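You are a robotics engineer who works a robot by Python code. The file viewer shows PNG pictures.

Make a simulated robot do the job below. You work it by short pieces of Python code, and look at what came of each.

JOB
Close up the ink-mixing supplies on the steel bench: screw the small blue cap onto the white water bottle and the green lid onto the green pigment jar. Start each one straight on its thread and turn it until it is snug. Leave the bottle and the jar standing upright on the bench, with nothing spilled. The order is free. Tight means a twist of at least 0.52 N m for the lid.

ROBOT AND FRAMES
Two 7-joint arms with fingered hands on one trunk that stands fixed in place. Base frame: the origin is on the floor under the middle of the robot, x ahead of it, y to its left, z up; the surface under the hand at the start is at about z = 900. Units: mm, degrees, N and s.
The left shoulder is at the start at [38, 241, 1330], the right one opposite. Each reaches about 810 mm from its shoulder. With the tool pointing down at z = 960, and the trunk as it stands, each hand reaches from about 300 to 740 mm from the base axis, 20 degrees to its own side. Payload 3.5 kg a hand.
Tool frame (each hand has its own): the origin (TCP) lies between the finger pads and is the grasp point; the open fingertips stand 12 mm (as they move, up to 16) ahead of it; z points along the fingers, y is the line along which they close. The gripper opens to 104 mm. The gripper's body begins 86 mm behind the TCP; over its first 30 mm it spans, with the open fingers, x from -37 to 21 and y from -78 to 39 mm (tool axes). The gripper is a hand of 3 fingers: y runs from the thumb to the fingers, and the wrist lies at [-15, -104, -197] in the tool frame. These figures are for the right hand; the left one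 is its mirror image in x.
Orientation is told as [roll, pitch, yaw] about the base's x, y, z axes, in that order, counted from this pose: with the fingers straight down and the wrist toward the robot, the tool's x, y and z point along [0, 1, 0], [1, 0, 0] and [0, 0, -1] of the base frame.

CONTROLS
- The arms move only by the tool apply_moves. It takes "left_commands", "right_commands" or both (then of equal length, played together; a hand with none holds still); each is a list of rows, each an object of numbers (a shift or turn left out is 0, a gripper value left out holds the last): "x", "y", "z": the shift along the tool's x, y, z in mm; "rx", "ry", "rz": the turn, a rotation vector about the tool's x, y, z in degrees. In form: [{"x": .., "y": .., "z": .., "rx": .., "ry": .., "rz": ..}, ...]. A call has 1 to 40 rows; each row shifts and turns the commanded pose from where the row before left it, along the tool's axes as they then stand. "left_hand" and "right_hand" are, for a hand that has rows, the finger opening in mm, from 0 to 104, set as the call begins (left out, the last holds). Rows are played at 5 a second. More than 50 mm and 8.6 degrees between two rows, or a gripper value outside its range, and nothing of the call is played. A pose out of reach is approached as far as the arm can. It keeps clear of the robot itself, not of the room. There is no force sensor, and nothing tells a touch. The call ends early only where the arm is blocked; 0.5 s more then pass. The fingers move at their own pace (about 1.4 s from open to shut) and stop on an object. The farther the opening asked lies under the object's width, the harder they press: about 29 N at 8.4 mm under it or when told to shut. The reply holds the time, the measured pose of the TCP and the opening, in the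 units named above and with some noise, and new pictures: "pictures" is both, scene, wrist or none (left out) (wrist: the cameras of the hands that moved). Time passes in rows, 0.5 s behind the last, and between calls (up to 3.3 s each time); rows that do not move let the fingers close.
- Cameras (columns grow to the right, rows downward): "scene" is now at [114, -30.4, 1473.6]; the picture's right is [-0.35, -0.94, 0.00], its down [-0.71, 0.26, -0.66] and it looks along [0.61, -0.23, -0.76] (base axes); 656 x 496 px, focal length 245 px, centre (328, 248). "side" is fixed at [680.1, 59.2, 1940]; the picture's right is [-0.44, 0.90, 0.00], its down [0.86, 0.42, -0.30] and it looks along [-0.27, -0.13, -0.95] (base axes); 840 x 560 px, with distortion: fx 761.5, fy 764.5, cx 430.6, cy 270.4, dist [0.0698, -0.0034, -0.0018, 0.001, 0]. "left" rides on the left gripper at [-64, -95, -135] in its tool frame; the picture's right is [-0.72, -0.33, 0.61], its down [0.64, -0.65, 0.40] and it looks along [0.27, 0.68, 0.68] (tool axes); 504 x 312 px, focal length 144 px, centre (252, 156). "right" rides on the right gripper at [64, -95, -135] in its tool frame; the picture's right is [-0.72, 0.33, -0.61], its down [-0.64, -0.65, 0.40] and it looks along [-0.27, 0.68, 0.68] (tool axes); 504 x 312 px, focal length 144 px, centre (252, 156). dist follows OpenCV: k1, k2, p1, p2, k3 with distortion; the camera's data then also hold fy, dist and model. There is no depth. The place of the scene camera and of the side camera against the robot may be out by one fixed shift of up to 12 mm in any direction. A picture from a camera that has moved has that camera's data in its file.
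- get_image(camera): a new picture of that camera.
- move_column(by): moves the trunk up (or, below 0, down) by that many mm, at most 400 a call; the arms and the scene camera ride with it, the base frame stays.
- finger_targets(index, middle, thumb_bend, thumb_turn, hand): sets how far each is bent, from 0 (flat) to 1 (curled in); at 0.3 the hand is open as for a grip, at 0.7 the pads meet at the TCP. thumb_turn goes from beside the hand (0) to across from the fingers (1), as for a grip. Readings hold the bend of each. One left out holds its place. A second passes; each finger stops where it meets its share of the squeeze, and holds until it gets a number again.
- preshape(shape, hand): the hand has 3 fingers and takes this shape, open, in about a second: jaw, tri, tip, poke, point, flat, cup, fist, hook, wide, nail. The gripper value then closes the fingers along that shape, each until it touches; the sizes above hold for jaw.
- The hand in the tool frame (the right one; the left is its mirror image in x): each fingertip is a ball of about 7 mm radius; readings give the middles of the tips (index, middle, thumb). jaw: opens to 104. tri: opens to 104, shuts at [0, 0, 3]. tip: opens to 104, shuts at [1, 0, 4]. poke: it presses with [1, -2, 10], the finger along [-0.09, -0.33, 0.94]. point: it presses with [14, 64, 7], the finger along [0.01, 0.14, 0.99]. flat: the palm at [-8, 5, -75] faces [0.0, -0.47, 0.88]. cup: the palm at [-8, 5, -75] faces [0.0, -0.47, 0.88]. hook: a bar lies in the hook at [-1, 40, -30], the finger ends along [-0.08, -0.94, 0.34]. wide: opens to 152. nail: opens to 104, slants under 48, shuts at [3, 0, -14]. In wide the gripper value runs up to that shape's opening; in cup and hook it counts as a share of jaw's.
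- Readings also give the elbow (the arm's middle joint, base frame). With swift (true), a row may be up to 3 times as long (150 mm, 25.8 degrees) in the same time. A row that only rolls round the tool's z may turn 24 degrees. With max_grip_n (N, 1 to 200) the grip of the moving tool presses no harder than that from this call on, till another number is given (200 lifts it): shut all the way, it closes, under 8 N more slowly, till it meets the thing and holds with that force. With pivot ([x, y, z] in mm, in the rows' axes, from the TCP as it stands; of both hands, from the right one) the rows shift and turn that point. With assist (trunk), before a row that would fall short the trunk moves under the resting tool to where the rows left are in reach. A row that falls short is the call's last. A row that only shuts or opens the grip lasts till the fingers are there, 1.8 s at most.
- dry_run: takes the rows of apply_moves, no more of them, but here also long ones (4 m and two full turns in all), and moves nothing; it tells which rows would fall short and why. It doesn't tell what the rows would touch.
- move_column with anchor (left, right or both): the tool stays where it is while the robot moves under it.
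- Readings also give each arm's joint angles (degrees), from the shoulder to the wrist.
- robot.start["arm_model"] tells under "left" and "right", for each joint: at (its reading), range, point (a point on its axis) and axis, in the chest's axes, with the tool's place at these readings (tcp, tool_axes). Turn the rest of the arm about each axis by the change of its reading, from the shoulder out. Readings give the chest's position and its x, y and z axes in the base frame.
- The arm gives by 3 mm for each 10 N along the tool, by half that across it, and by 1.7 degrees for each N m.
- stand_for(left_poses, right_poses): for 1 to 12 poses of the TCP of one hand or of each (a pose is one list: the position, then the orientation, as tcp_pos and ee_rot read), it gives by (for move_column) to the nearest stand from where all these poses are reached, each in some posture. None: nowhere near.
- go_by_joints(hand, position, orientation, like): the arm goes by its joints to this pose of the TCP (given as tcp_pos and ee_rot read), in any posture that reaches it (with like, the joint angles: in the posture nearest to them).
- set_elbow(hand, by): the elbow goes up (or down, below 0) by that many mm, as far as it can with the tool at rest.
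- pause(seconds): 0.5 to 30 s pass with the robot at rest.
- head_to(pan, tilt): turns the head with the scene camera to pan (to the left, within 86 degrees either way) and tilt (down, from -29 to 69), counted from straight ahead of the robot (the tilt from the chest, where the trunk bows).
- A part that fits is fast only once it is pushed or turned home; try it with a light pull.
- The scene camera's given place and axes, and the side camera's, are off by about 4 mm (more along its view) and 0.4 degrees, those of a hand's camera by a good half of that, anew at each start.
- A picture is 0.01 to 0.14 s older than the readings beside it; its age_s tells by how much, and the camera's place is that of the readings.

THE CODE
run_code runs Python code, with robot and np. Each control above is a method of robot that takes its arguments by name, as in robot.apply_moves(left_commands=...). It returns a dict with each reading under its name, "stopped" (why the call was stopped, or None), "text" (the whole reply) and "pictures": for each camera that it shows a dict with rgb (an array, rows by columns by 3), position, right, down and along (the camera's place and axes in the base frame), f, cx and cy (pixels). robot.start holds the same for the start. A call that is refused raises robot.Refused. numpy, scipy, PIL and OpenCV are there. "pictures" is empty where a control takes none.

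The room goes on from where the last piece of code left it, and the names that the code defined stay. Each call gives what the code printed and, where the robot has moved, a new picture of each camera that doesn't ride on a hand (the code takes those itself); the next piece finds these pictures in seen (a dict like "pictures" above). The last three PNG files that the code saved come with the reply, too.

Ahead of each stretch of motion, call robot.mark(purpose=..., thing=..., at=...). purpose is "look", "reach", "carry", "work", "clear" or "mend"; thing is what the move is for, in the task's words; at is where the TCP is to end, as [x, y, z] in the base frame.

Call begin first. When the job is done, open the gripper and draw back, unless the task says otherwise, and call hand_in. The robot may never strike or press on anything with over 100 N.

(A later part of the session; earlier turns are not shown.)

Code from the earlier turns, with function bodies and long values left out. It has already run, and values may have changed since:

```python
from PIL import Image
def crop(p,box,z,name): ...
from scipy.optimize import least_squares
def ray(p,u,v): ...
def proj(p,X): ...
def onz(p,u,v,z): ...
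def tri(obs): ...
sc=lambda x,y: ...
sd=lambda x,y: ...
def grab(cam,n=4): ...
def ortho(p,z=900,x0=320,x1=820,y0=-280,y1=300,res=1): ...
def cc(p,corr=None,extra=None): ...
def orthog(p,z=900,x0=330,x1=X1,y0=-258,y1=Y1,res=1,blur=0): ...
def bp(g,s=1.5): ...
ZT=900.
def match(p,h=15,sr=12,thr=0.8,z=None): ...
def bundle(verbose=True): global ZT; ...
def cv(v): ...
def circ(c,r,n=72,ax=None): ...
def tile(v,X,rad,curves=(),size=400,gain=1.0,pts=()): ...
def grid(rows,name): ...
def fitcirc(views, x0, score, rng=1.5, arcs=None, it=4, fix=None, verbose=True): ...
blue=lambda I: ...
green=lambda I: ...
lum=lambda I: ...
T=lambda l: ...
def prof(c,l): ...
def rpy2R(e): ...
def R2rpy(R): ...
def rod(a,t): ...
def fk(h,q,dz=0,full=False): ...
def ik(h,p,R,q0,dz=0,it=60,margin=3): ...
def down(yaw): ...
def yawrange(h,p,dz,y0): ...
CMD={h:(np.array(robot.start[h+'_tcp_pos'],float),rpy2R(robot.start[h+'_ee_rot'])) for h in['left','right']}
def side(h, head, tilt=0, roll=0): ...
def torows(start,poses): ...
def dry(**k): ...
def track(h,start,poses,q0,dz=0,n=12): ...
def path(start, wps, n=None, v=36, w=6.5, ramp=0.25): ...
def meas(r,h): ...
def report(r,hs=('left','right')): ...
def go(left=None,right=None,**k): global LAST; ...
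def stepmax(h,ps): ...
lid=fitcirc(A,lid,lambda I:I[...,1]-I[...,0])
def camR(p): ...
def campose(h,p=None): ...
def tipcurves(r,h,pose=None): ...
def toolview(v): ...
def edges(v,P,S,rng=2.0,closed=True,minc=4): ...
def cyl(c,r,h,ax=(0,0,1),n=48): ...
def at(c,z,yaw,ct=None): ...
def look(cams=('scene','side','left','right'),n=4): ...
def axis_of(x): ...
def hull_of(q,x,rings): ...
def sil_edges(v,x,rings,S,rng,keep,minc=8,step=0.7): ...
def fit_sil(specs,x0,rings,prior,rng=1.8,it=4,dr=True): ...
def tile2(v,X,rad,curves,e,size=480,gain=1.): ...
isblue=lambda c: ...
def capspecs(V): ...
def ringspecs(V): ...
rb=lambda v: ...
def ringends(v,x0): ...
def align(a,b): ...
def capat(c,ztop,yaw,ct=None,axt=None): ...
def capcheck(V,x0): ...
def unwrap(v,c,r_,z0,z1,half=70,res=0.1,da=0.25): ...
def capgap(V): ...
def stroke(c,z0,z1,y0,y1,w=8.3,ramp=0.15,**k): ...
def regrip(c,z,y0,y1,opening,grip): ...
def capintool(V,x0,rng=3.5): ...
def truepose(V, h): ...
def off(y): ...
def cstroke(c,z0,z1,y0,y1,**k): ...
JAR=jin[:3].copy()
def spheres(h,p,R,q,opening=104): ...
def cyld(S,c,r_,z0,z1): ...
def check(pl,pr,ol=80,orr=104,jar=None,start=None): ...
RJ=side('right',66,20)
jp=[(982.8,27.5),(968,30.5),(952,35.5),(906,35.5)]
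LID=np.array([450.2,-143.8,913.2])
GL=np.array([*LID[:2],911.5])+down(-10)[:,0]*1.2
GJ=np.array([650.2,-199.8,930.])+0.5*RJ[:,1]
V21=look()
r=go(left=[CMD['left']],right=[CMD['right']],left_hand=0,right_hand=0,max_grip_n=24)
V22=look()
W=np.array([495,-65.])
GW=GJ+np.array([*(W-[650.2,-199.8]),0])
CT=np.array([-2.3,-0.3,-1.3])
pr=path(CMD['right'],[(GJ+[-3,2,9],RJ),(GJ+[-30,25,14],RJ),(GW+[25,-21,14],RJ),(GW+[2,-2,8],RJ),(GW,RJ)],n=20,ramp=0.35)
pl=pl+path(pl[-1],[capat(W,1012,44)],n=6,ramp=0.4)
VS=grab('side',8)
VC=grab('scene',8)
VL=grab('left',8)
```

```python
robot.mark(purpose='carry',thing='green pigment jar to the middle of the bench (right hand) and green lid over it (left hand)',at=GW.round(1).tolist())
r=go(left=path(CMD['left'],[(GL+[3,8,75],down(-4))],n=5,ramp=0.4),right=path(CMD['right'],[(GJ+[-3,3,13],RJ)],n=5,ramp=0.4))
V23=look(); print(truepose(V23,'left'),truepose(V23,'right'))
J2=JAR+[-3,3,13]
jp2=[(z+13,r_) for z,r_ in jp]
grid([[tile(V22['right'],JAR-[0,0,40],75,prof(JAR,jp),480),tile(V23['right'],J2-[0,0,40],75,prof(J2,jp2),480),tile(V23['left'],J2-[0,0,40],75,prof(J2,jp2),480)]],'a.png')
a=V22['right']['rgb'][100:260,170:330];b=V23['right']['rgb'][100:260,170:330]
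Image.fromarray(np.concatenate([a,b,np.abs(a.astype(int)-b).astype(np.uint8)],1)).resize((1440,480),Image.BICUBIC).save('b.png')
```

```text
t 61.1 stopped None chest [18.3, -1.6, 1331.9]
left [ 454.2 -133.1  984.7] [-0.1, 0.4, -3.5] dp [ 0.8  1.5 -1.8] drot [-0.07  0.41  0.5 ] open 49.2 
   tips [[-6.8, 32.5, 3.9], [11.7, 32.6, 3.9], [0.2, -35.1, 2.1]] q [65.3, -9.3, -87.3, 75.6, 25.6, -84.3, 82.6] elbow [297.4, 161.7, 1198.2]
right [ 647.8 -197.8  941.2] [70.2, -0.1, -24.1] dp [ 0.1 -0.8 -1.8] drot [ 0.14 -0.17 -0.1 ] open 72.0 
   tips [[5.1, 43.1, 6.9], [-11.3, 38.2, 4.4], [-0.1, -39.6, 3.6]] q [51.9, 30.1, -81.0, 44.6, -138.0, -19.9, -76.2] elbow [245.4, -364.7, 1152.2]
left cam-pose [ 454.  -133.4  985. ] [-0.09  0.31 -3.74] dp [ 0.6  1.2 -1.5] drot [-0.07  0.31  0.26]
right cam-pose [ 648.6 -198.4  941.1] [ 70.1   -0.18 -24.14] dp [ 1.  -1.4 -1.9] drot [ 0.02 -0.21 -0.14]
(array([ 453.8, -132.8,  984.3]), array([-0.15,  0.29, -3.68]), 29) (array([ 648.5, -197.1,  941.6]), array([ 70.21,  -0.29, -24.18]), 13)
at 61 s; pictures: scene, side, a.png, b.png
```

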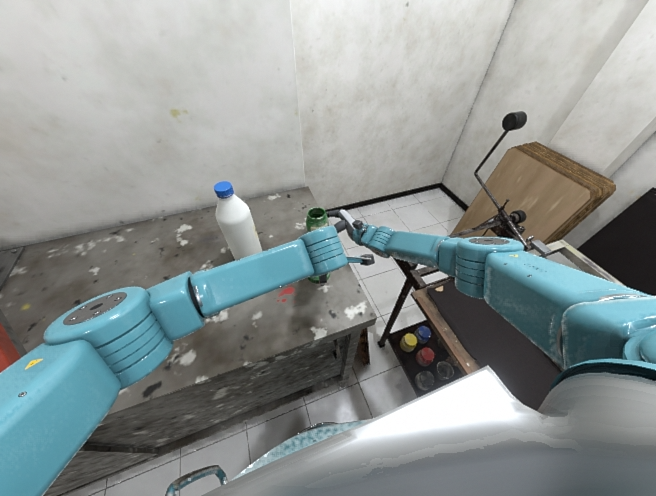

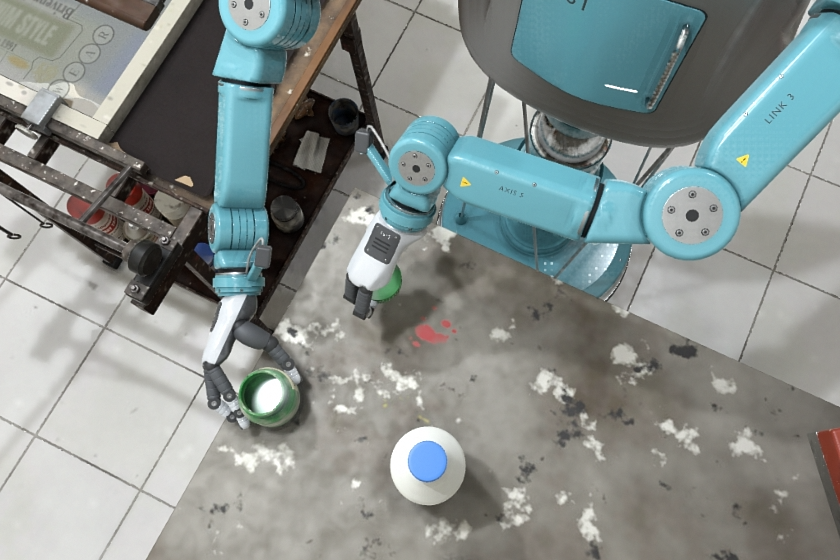

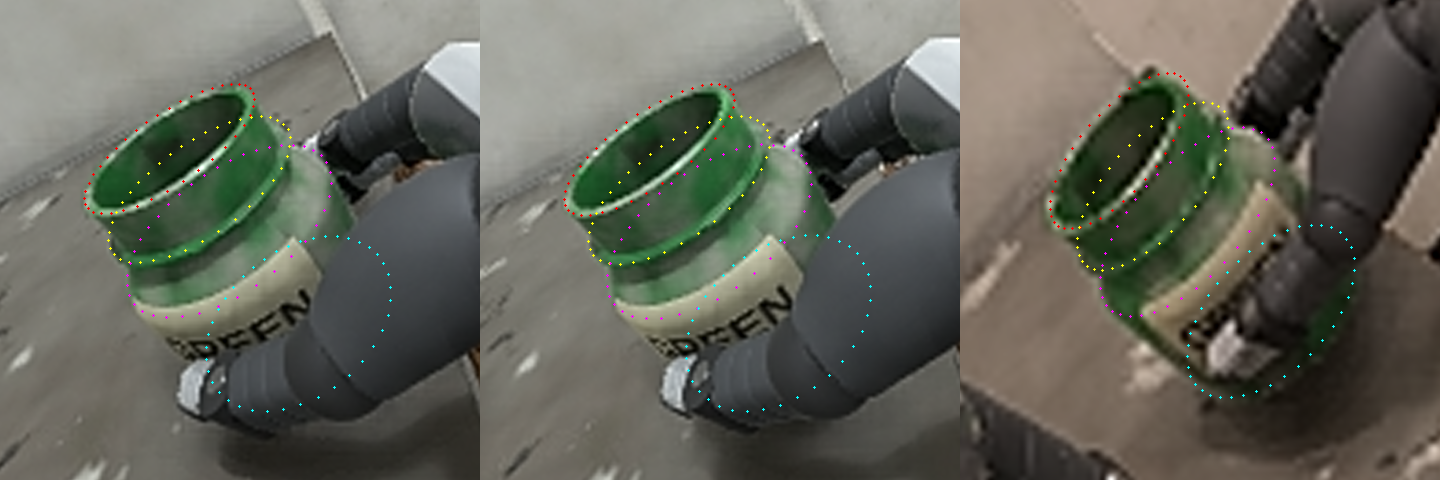

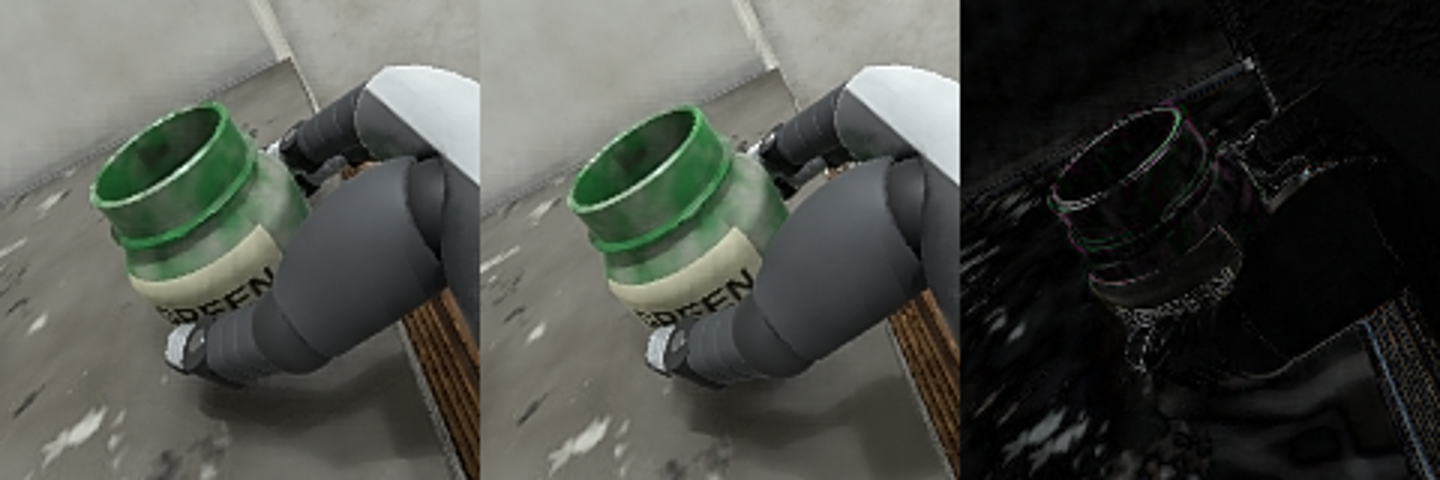

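```python
pr=path(CMD['right'],[(GJ+[-30,25,15],RJ),(GW+[25,-21,15],RJ),(GW+[2,-2,8],RJ),(GW+[0,0,-0.7],RJ)],n=18,ramp=0.35)
pl=path(CMD['left'],[([465,-105,1045],down(14)),([485,-75,1060],down(34)),capat(W,1045,44)],n=11,ramp=0.3)
pl=pl+path(pl[-1],[capat(W,1010,44)],n=7,ramp=0.4)
print(stepmax('left',pl),stepmax('right',pr))
r=go(left=pl,right=pr)
V24=look(); print(truepose(V24,'left'),truepose(V24,'right'))
JW=np.array([*W,982.8]); p,R=V24['left_pose']; cw=p+R@CT
cur=cyl(cw,30.5,14,R[:,2],40)+prof(JW,jp)
grid([[tile(V24[c],JW,70,cur,480,1.2) for c in['scene','left','right']],[tile(V24[c],JW,70,[],480,1.2) for c in['scene','left','right']]],'a.png')
```

```text
(18, np.float64(21.0), np.float64(6.2)) (18, np.float64(17.9), np.float64(0.0))
t 64.9 stopped None chest [18.2, -1.4, 1331.6]
left [ 491.8  -62.6 1007.8] [-0.2, 0.4, 44.3] dp [-1.8  0.5 -0.9] drot [-0.42  0.15  0.3 ] open 48.1 
   tips [[-7.2, 32.5, 3.6], [11.4, 33.3, 3.2], [-1.6, -34.6, 2.9]] q [73.9, -14.9, -89.6, 58.7, 39.1, -102.4, 116.4] elbow [305.3, 135.7, 1239.6]
right [495.9 -65.3 929.2] [70.1, 0.3, -24.2] dp [ 0.4 -0.1 -0.1] drot [ 0.21  0.23 -0.2 ] open 71.7 
   tips [[5.1, 43.1, 6.9], [-11.3, 38.2, 4.4], [-0.1, -39.6, 3.6]] q [3.2, 12.5, -22.8, 89.7, -145.2, 12.2, -126.0] elbow [67.7, -294.4, 1033.1]
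left cam-pose [ 492.4  -62.5 1007.8] [ 0.02  0.23 44.19] dp [-1.2  0.6 -0.9] drot [-0.14  0.18  0.19]
right cam-pose [496.  -66.6 929. ] [ 70.19   0.25 -24.24] dp [ 0.5 -1.4 -0.3] drot [ 0.28  0.14 -0.24]
(array([ 491.2,  -62.5, 1007.1]), array([-0.04,  0.27, 44.29]), 37) (array([495.6, -65.1, 930.1]), array([ 70.18,   0.14, -24.26]), 34)
at 65 s; pictures: scene, side, a.png
```

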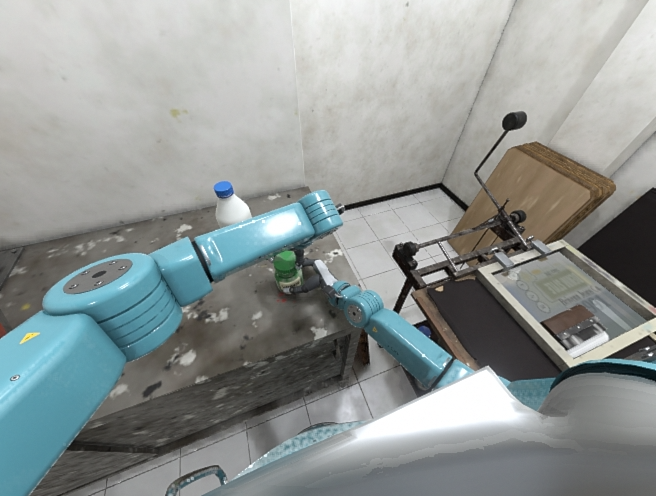

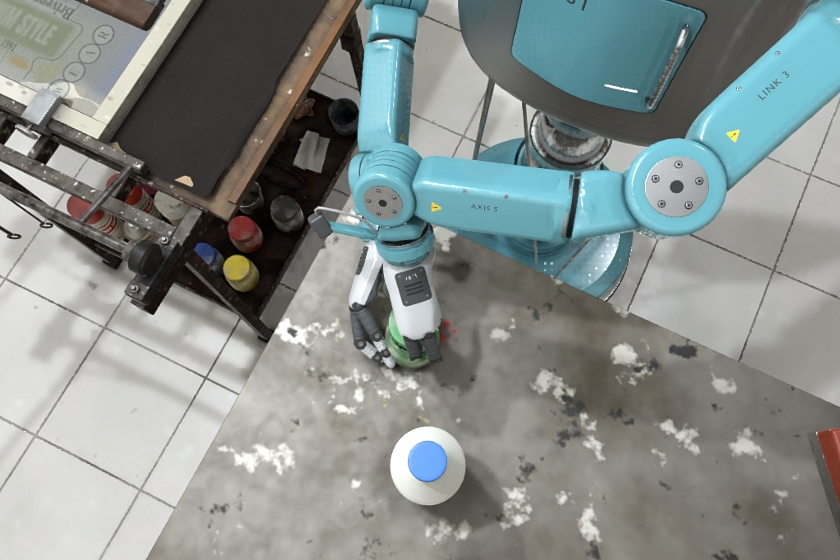

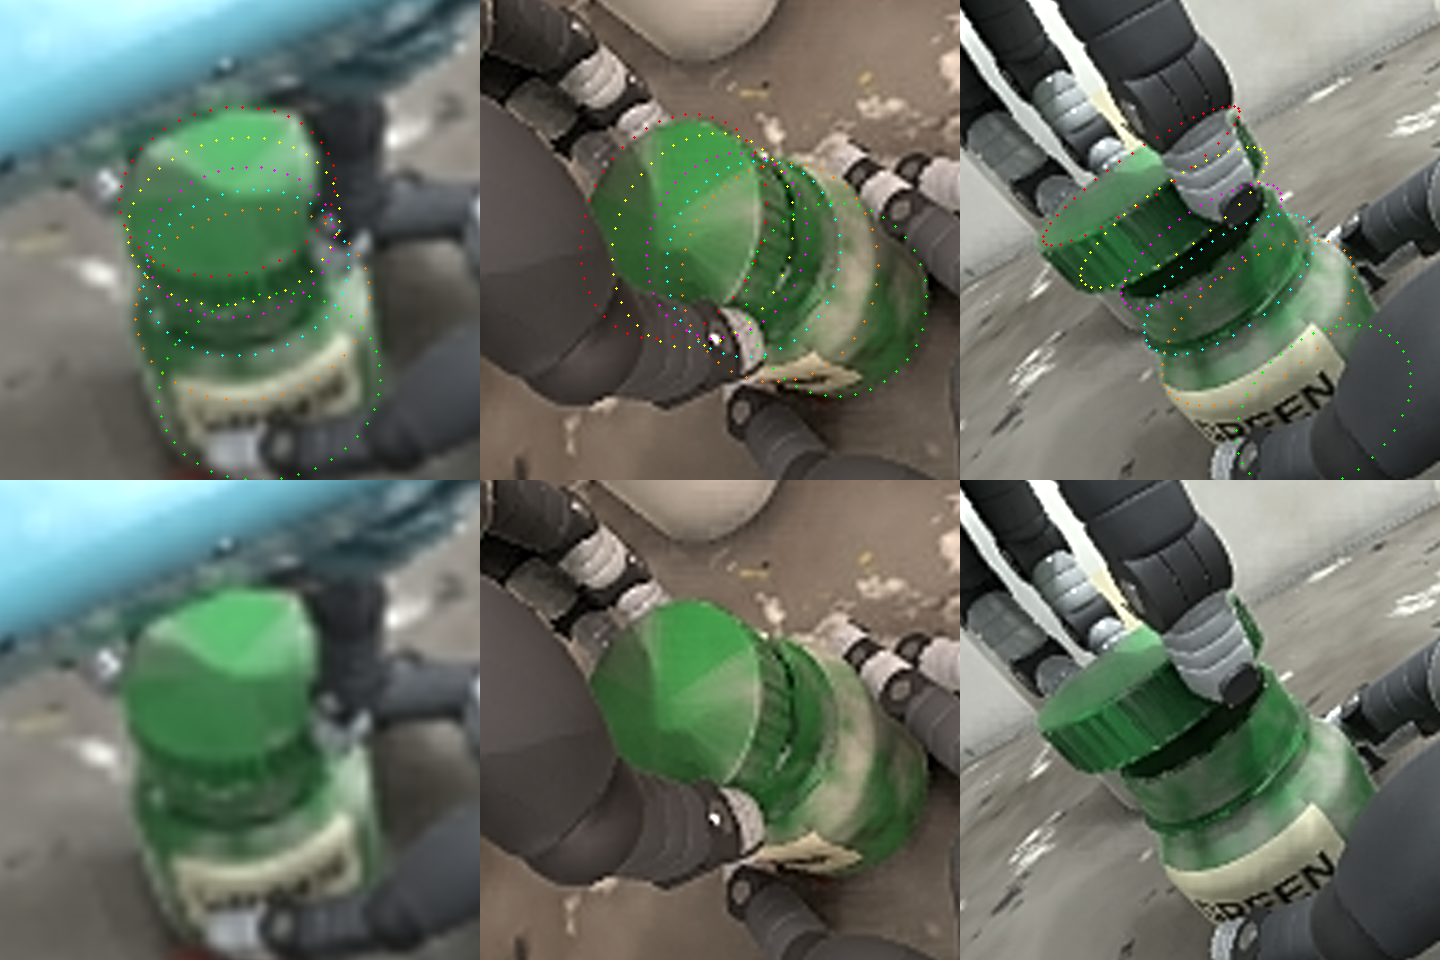

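```python
def tilemap(v,X,rad,size):
    q=cv(v); c=proj(q,X)[0]; d=np.linalg.norm(np.array(X)-q['position']); zc=(np.array(X)-q['position'])@q['along']; s=size/(2*rad*q['f']/zc*np.sqrt(d/zc))
    return lambda pts:(np.array(pts,float)-size/2)/s+c
for c in('left','right'):
    e=V24[c]['e']; V24[c]=grab(c,12); V24[c]['e']=e
TC=JW+[0,0,8]
def gam(im,g=0.7): return (255*(im/255.)**g).astype(np.uint8)
Image.fromarray(gam(tile(V24['right'],TC,50,[],1000,1.15))).save('a.png')
Image.fromarray(gam(tile(V24['left'],TC,50,[],1000,1.25))).save('b.png')
mR,mL=tilemap(V24['right'],TC,50,1000),tilemap(V24['left'],TC,50,1000)
```

```text
at 65 s; pictures: a.png, b.png
```

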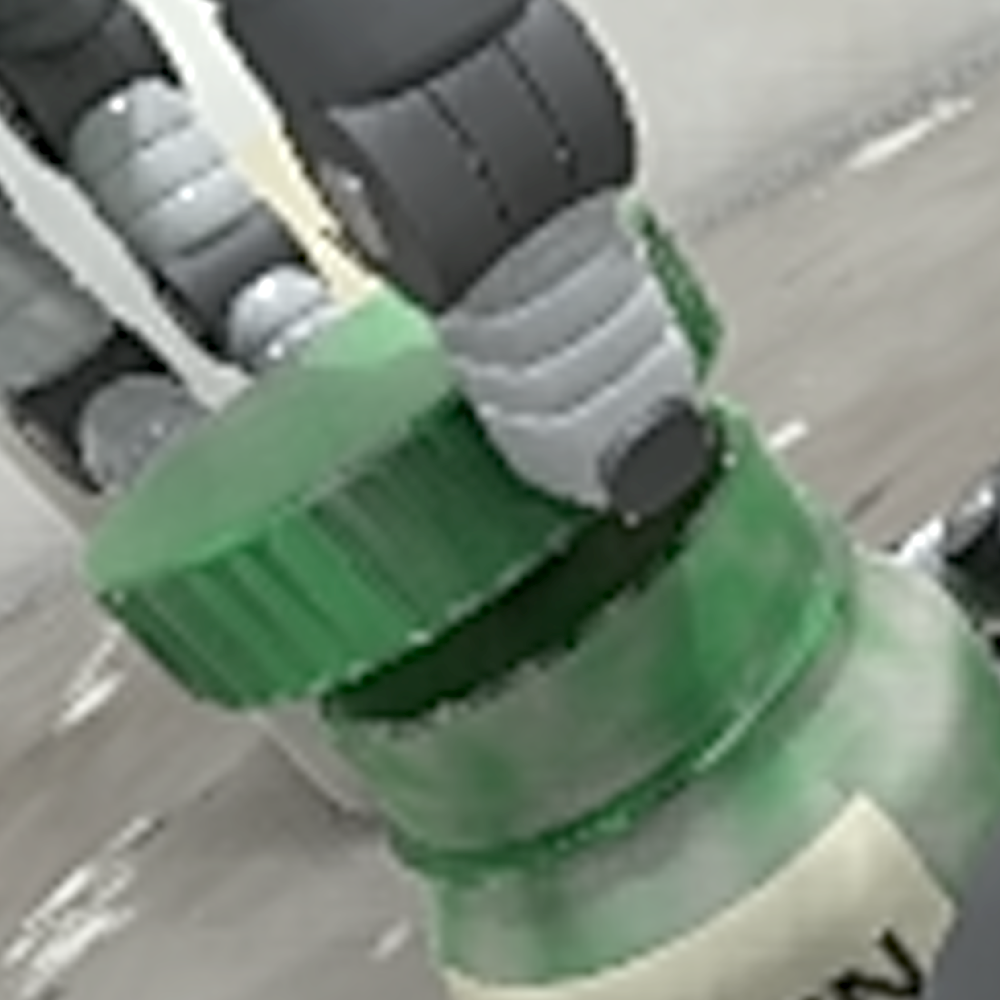

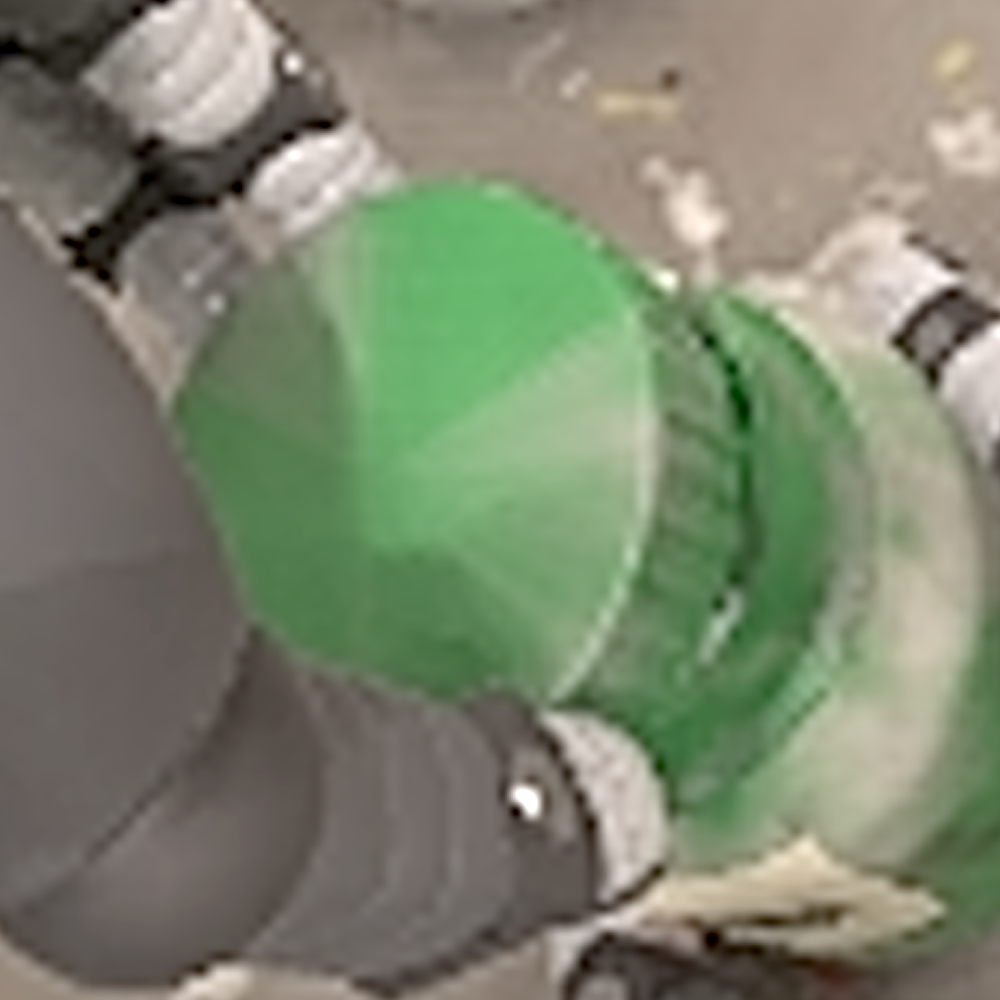

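```python
from scipy.spatial import cKDTree
def fitpts(obs,x0,prior,rprior=0.4):
    # obs: (view, pixel points, dz along axis, radius index); x = centre, 2 tilts, radii
    x0=np.array(x0,float)
    def res(x):
        ax=axis_of(x);ax/=np.linalg.norm(ax);out=[]
        for v,e,dz,ri in obs:
            uv=proj(cv(v),circ(x[:3]+ax*dz,x[5+ri],360,ax)); j=cKDTree(uv).query(e)[1]
            t=uv[(j+1)%360]-uv[j-1]; t/=np.linalg.norm(t,axis=1)[:,None]; d=e-uv[j]
            out.append((d[:,0]*t[:,1]-d[:,1]*t[:,0])/0.4)
        return np.concatenate(out+[(x-x0)/np.array(list(prior)+[rprior]*(len(x0)-5))])
    s=least_squares(res,x0,loss='soft_l1',diff_step=None)
    print(s.x.round(2),'sd',np.sqrt(np.diag(np.linalg.inv(s.jac.T@s.jac))).round(2),'rms',(np.sqrt((s.fun**2).mean())*0.4).round(2)); return s.x
vR,vL=V24['right'],V24['left']
lidobs=[(vR,mR([(87,570),(120,512),(170,455),(240,394),(310,340),(380,290),(105,597),(170,580),(250,545),(330,492),(400,440),(450,395),(635,202)]),0,0),
        (vR,mR([(215,703),(260,708),(330,686),(420,640),(500,588),(570,527),(718,345)]),-14,1),
        (vL,mL([(172,412),(220,335),(280,262),(350,207),(450,178),(530,198),(600,262),(648,350),(660,440),(648,530),(615,620),(570,690)]),0,0),
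        (vL,mL([(690,320),(725,380),(742,460),(738,560)]),-14,1)]
xl=fitpts(lidobs,[*cw,0,0,30.3,30.5],[3,3,3,4,4])
jarobs=[(vR,mR([(325,715),(390,722),(470,695),(550,650),(630,592),(690,525),(720,450)]),0,0),
        (vR,mR([(395,850),(440,878),(520,868),(620,825),(720,765),(800,680),(848,590)]),-16,1),
        (vL,mL([(730,293),(790,328),(845,400),(872,490),(866,590),(835,675),(785,750),(715,805)]),-16,1),
        (vL,mL([(712,335),(748,405)]),0,0)]
xj=fitpts(jarobs,[*JW,0,0,24.7,30],[3,3,3,2,2])
ax=axis_of(xj)
cur=cyl(xl[:3],30.4,-14,axis_of(xl),60)+[circ(xj[:3],xj[5],60,ax),circ(xj[:3]-16*ax,xj[6],60,ax),circ(xj[:3]-77*ax,35.5,60,ax)]
grid([[gam(tile(V24[c],TC-[0,0,15],70,cur,700,1.2)) for c in['left','right']]],'a.png')
p,R=campose('left',cc(vL,np.zeros(6),vL['e'])); print('lid in tool',(R.T@(xl[:3]-p)).round(2),(R.T@axis_of(xl)).round(3))
```

```text
[ 491.03  -64.31 1010.02   -0.67    2.51   30.74   30.67] sd [0.34 0.28 0.22 0.33 0.44 0.21 0.19] rms 0.28
[496.77 -63.52 983.81   0.52   1.13  25.34  30.67] sd [0.47 0.33 0.7  1.11 0.75 0.46 0.2 ] rms 0.44
lid in tool [-1.19 -1.42 -2.87] [ 0.039  0.017 -1.   ]
at 65 s; pictures: a.png
```

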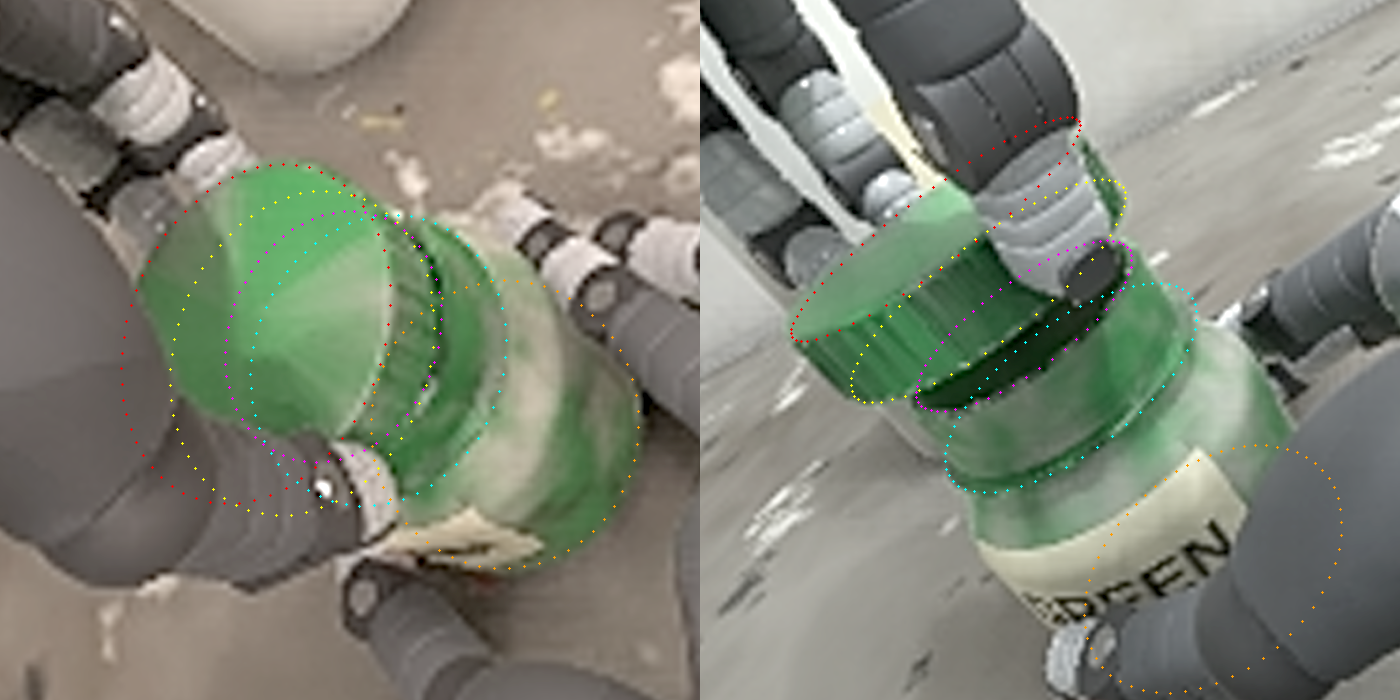

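```python
p,R=campose('left',cc(vL,np.zeros(6),vL['e']))
CMD['left']=(p.copy(),R.copy())
CT=R.T@(xl[:3]-p); AXT=R.T@axis_of(xl*np.array([1,1,1,.9,.9,1,1])); AXT/=np.linalg.norm(AXT)
JW=np.array([496.3,-64.3,982.8])
robot.mark(purpose='carry',thing='green lid onto the green pigment jar',at=capat(JW,988,44)[0].round(1).tolist())
GW2=CMD['right'][0]+[0,0,-2.2]
r=go(left=[capat(JW+[-3,0,0],1007,44),capat(JW+[-0.8,0,0],1002.5,44),capat(JW,998.5,44)],right=[(CMD['right'][0]+[0,0,-1.1],RJ),(GW2,RJ)])
V25=look(n=8); print(truepose(V25,'left'),truepose(V25,'right'))
TC=JW+[0,0,0]
Image.fromarray(gam(tile(V25['right'],TC,50,[],1000,1.15))).save('a.png')
Image.fromarray(gam(tile(V25['left'],TC,50,[],1000,1.25))).save('b.png')
mR,mL=tilemap(V25['right'],TC,50,1000),tilemap(V25['left'],TC,50,1000)
```

```text
t 65.8 stopped None chest [17.9, -1.6, 1331.6]
left [497.4 -63.2 997.5] [2.1, -0.9, 43.8] dp [ 0.9 -0.8  1.8] drot [ 0.09  0.05 -0.18] open 48.1 
   tips [[-7.2, 32.5, 3.6], [11.4, 33.3, 3.2], [-1.6, -34.6, 2.9]] q [73.3, -17.9, -91.0, 51.9, 38.4, -100.5, 113.3] elbow [299.9, 119.4, 1240.3]
right [496.4 -64.5 928.5] [70.2, 0.2, -24.2] dp [0.9 0.7 1.4] drot [ 0.26  0.1  -0.2 ] open 71.7 
   tips [[5.4, 42.2, 7.4], [-11.1, 39.4, 4.5], [-0.1, -39.6, 3.6]] q [3.4, 12.7, -23.2, 89.2, -144.9, 11.5, -126.1] elbow [68.2, -296.9, 1036.7]
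left cam-pose [497.  -62.5 996.2] [ 2.07 -1.1  43.78] dp [ 0.5 -0.2  0.5] drot [ 0.21 -0.11 -0.2 ]
right cam-pose [497.4 -66.5 927.4] [ 70.26   0.07 -24.19] dp [ 1.9 -1.3  0.3] drot [ 0.26 -0.05 -0.19]
(array([495.8, -62.4, 997.1]), array([ 2.07, -1.03, 43.83]), 38) (array([496.1, -65.3, 928.9]), array([ 70.32,   0.04, -24.21]), 32)
at 66 s; pictures: scene, side, a.png, b.png
```

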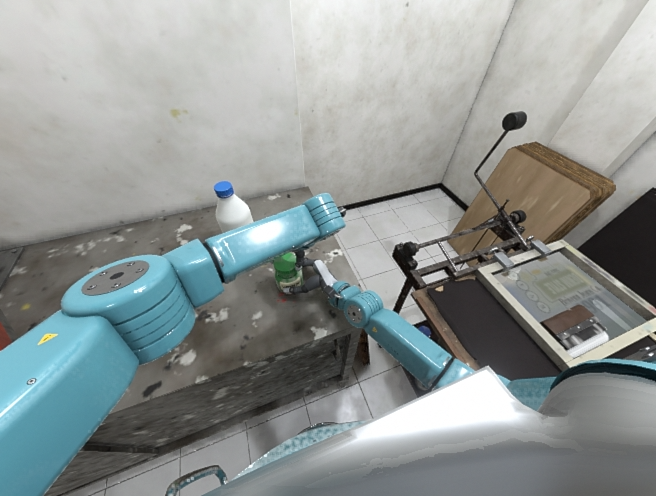

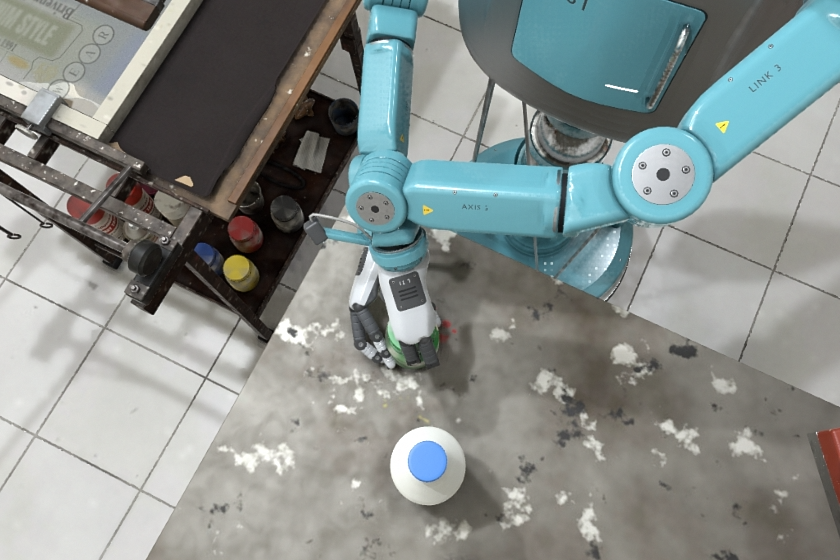

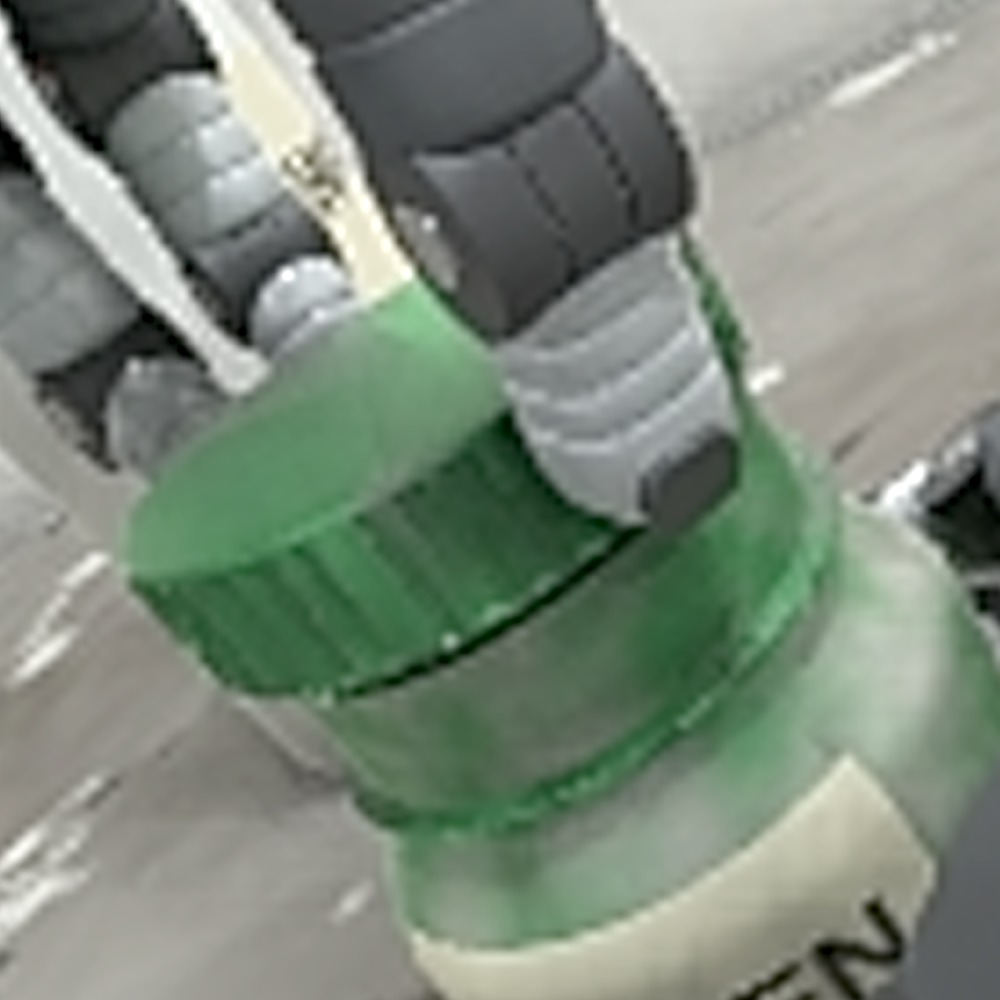

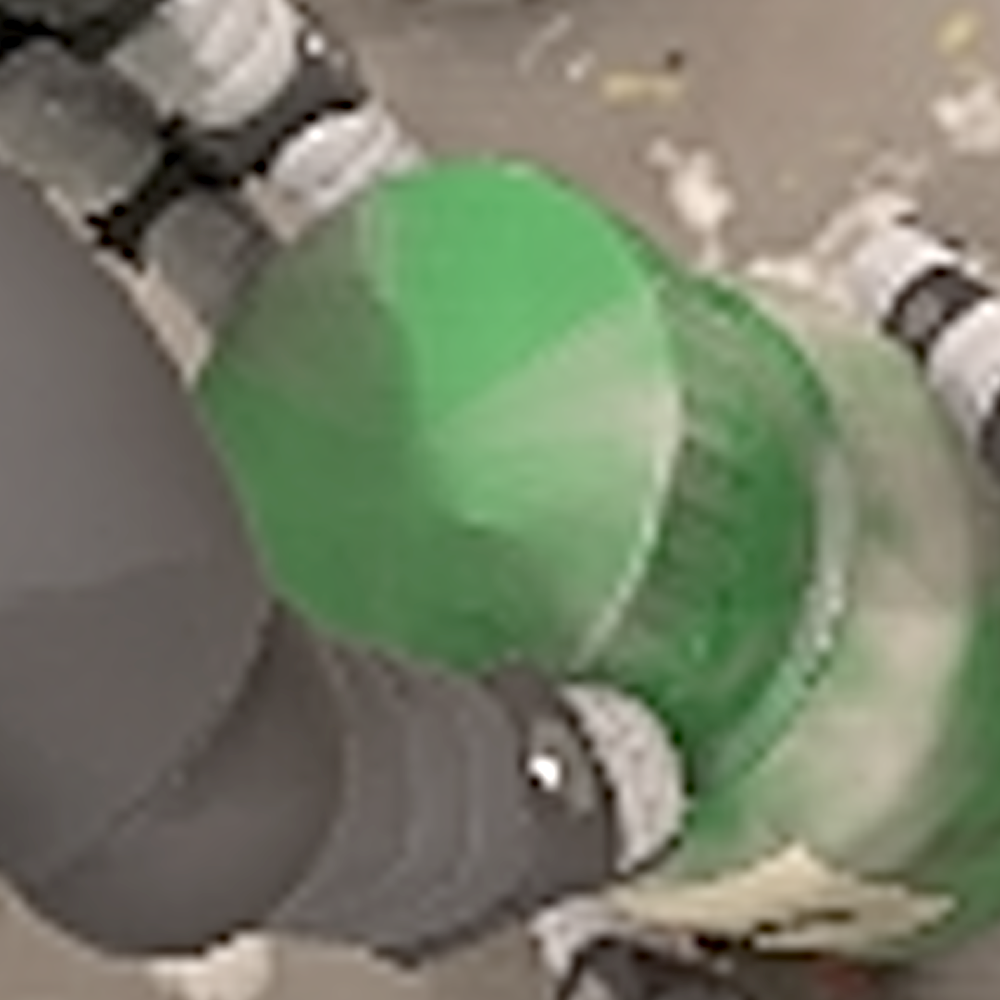

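```python
vR,vL=V25['right'],V25['left']
lidobs=[(vR,mR([(124,545),(150,490),(200,432),(265,378),(340,325),(410,280),(140,578),(220,578),(300,548),(380,505),(450,458),(510,410),(688,238)]),0,0),
        (vR,mR([(240,692),(300,700),(380,676),(450,644),(530,597),(610,540),(748,365)]),-14,1),
        (vL,mL([(196,388),(240,315),(300,240),(380,182),(475,156),(555,176),(620,235),(668,325),(682,415),(670,510),(635,600),(590,665)]),0,0)]
xl=fitpts(lidobs,[*JW[:2],999,0,0,30.5,30.5],[3,3,3,4,4])
jarobs=[(vR,mR([(352,800),(395,832),(480,830),(580,795),(690,728),(780,640),(836,545)]),-16,1),
        (vR,mR([(370,698),(450,668),(530,622),(610,560)]),0,0),
        (vL,mL([(715,275),(770,312),(825,385),(853,480),(848,580),(818,662),(765,738),(700,792)]),-16,1)]
xj=fitpts(jarobs,[*JW,0,0,25.2,30.6],[3,3,3,1,1])
ax=axis_of(xj)
cur=cyl(xl[:3],30.4,-14,axis_of(xl),60)+[circ(xj[:3],27.5,60,ax),circ(xj[:3]-16*ax,xj[6],60,ax),circ(xj[:3]-77*ax,35.5,60,ax)]
grid([[gam(tile(V25[c],TC-[0,0,15],70,cur,560,1.2)) for c in['left','right','scene']]],'a.png')
```

```text
[496.15 -64.43 999.53   0.02  -1.15  30.55  30.36] sd [0.36 0.29 0.24 0.36 0.55 0.19 0.25] rms 0.31
[497.76 -63.56 981.36  -0.31  -0.46  26.24  30.31] sd [0.42 0.35 0.59 0.89 0.79 0.8  0.21] rms 0.33
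at 66 s; pictures: a.png
```

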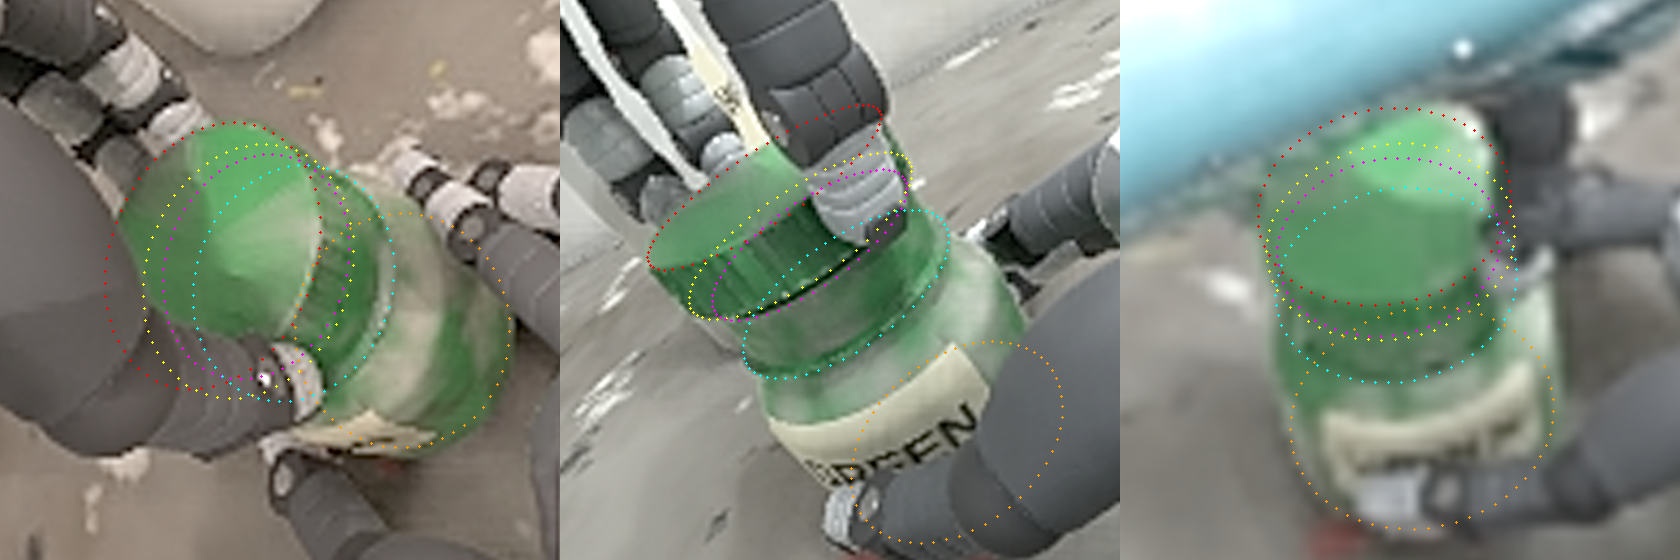

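```python
JW=np.array([497.2,-63.9,982.3])
AXT=AXT+ (CMD['left'][1].T@np.array([0,np.tan(np.radians(-0.4)),0])); AXT/=np.linalg.norm(AXT)
def lidun(V):
    U,z,a=unwrap(V['right'],JW,30.4,958,1003,half=70,res=0.125); return gam(np.clip(U*1.15,0,255).astype(np.uint8))
r=go(left=[capat(JW,996,44),capat(JW,993,44),capat(JW,990,44)])
V26=look(('left','right')); print(truepose(V26,'left'),truepose(V26,'right'))
grid([[lidun(V25),lidun(V26)]],'b.png')
grid([[gam(tile(V26[c],TC,50,[],600,1.2)) for c in['left','right']]],'a.png')
```

```text
t 66.7 stopped None chest [15.9, -0.2, 1333.7]
left [498.2 -62.  992.4] [1.6, -0.4, 43.9] dp [ 0.8 -0.   5.2] drot [-0.22  0.06 -0.09] open 48.2 
   tips [[-7.2, 32.5, 3.6], [11.4, 33.3, 3.2], [0.2, -35.2, 3.2]] q [73.5, -18.0, -92.5, 50.9, 40.0, -98.5, 113.9] elbow [299.4, 118.9, 1240.2]
right [496.1 -64.5 928.3] [70.3, -0.1, -24.2] dp [0.6 0.7 1.2] drot [ 0.23 -0.21 -0.2 ] open 71.9 
   tips [[5.2, 43.0, 7.0], [-11.1, 39.4, 4.5], [-0.1, -39.6, 3.6]] q [3.7, 12.9, -23.7, 88.5, -144.6, 10.7, -126.1] elbow [67.9, -297.6, 1039.8]
left cam-pose [499.9 -63.2 992.8] [ 1.54 -0.49 43.77] dp [ 2.5 -1.2  5.6] drot [-0.2  -0.04 -0.22]
right cam-pose [494.7 -66.1 928.3] [ 70.31   0.   -24.18] dp [-0.8 -0.9  1.2] drot [ 0.28 -0.12 -0.18]
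(array([497.5, -62.5, 992.9]), array([ 1.66, -0.45, 43.82]), 38) (array([495.8, -65.3, 928.8]), array([ 70.29,  -0.04, -24.23]), 32)
at 67 s; pictures: scene, side, b.png, a.png
```

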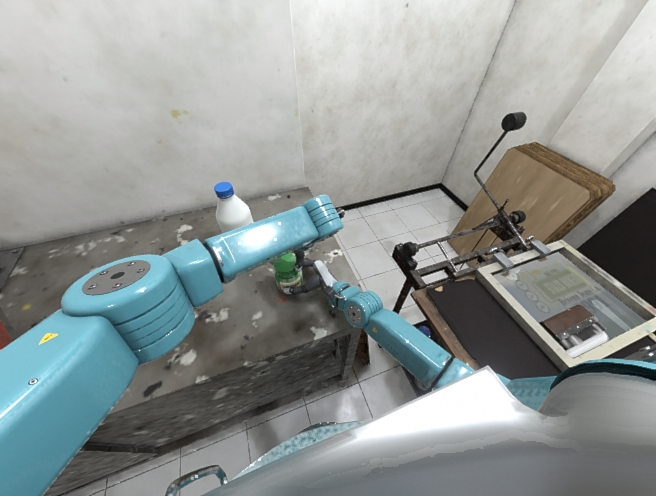

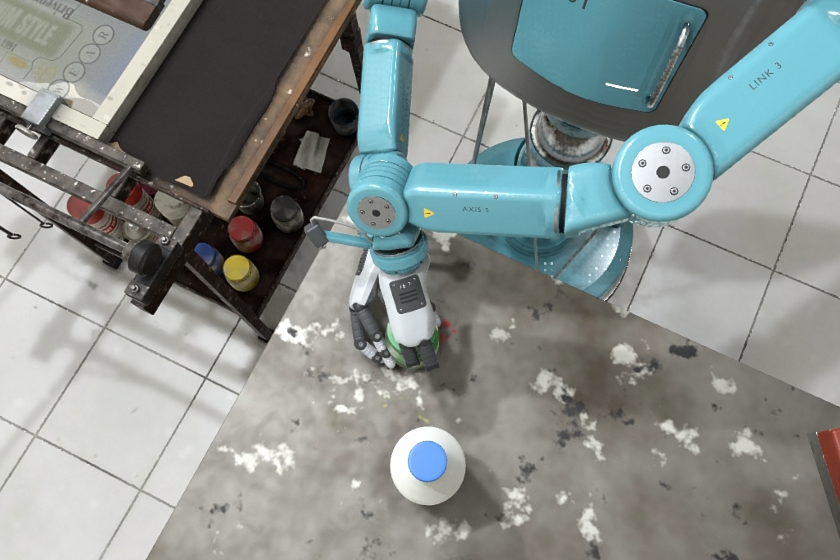

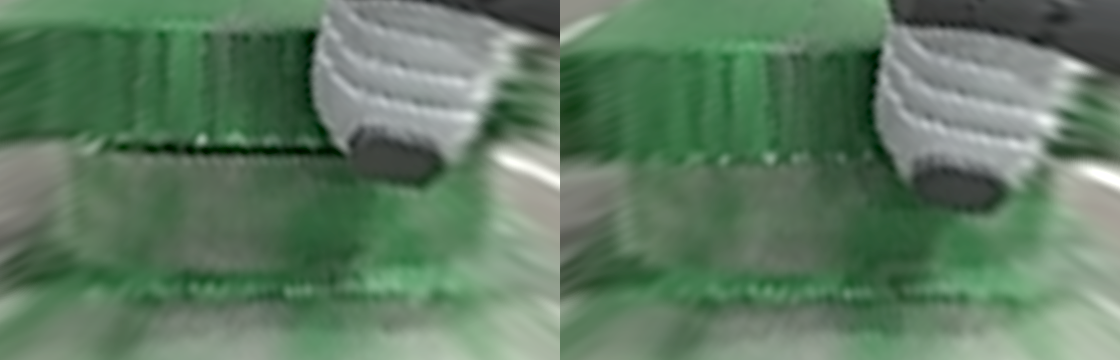

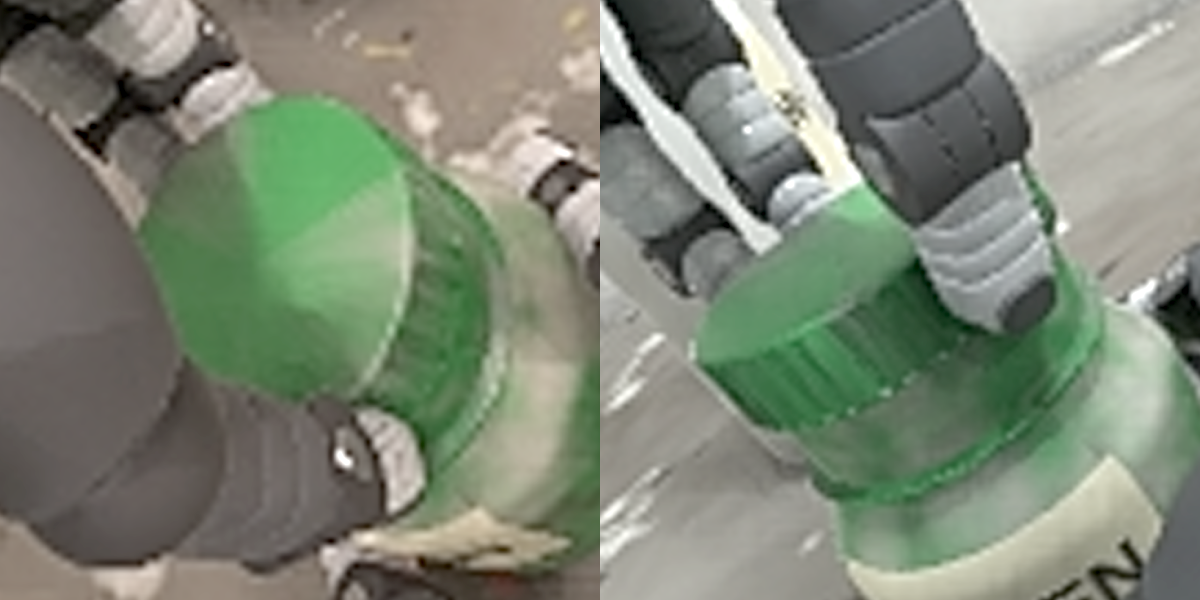

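```python
for c in('left','right'):
    e=V26[c]['e']; V26[c]=grab(c,12); V26[c]['e']=e
V26['side']=grab('side',12); V26['scene']=grab('scene',12)
Image.fromarray(gam(tile(V26['right'],TC,50,[],1000,1.15))).save('a.png')
Image.fromarray(gam(tile(V26['left'],TC,50,[],1000,1.25))).save('b.png')
mR,mL=tilemap(V26['right'],TC,50,1000),tilemap(V26['left'],TC,50,1000)
grid([[gam(tile(V26[c],TC,50,[],700,1.1)) for c in['side','scene']]],'c.png')
```

```text
at 67 s; pictures: a.png, b.png, c.png
```

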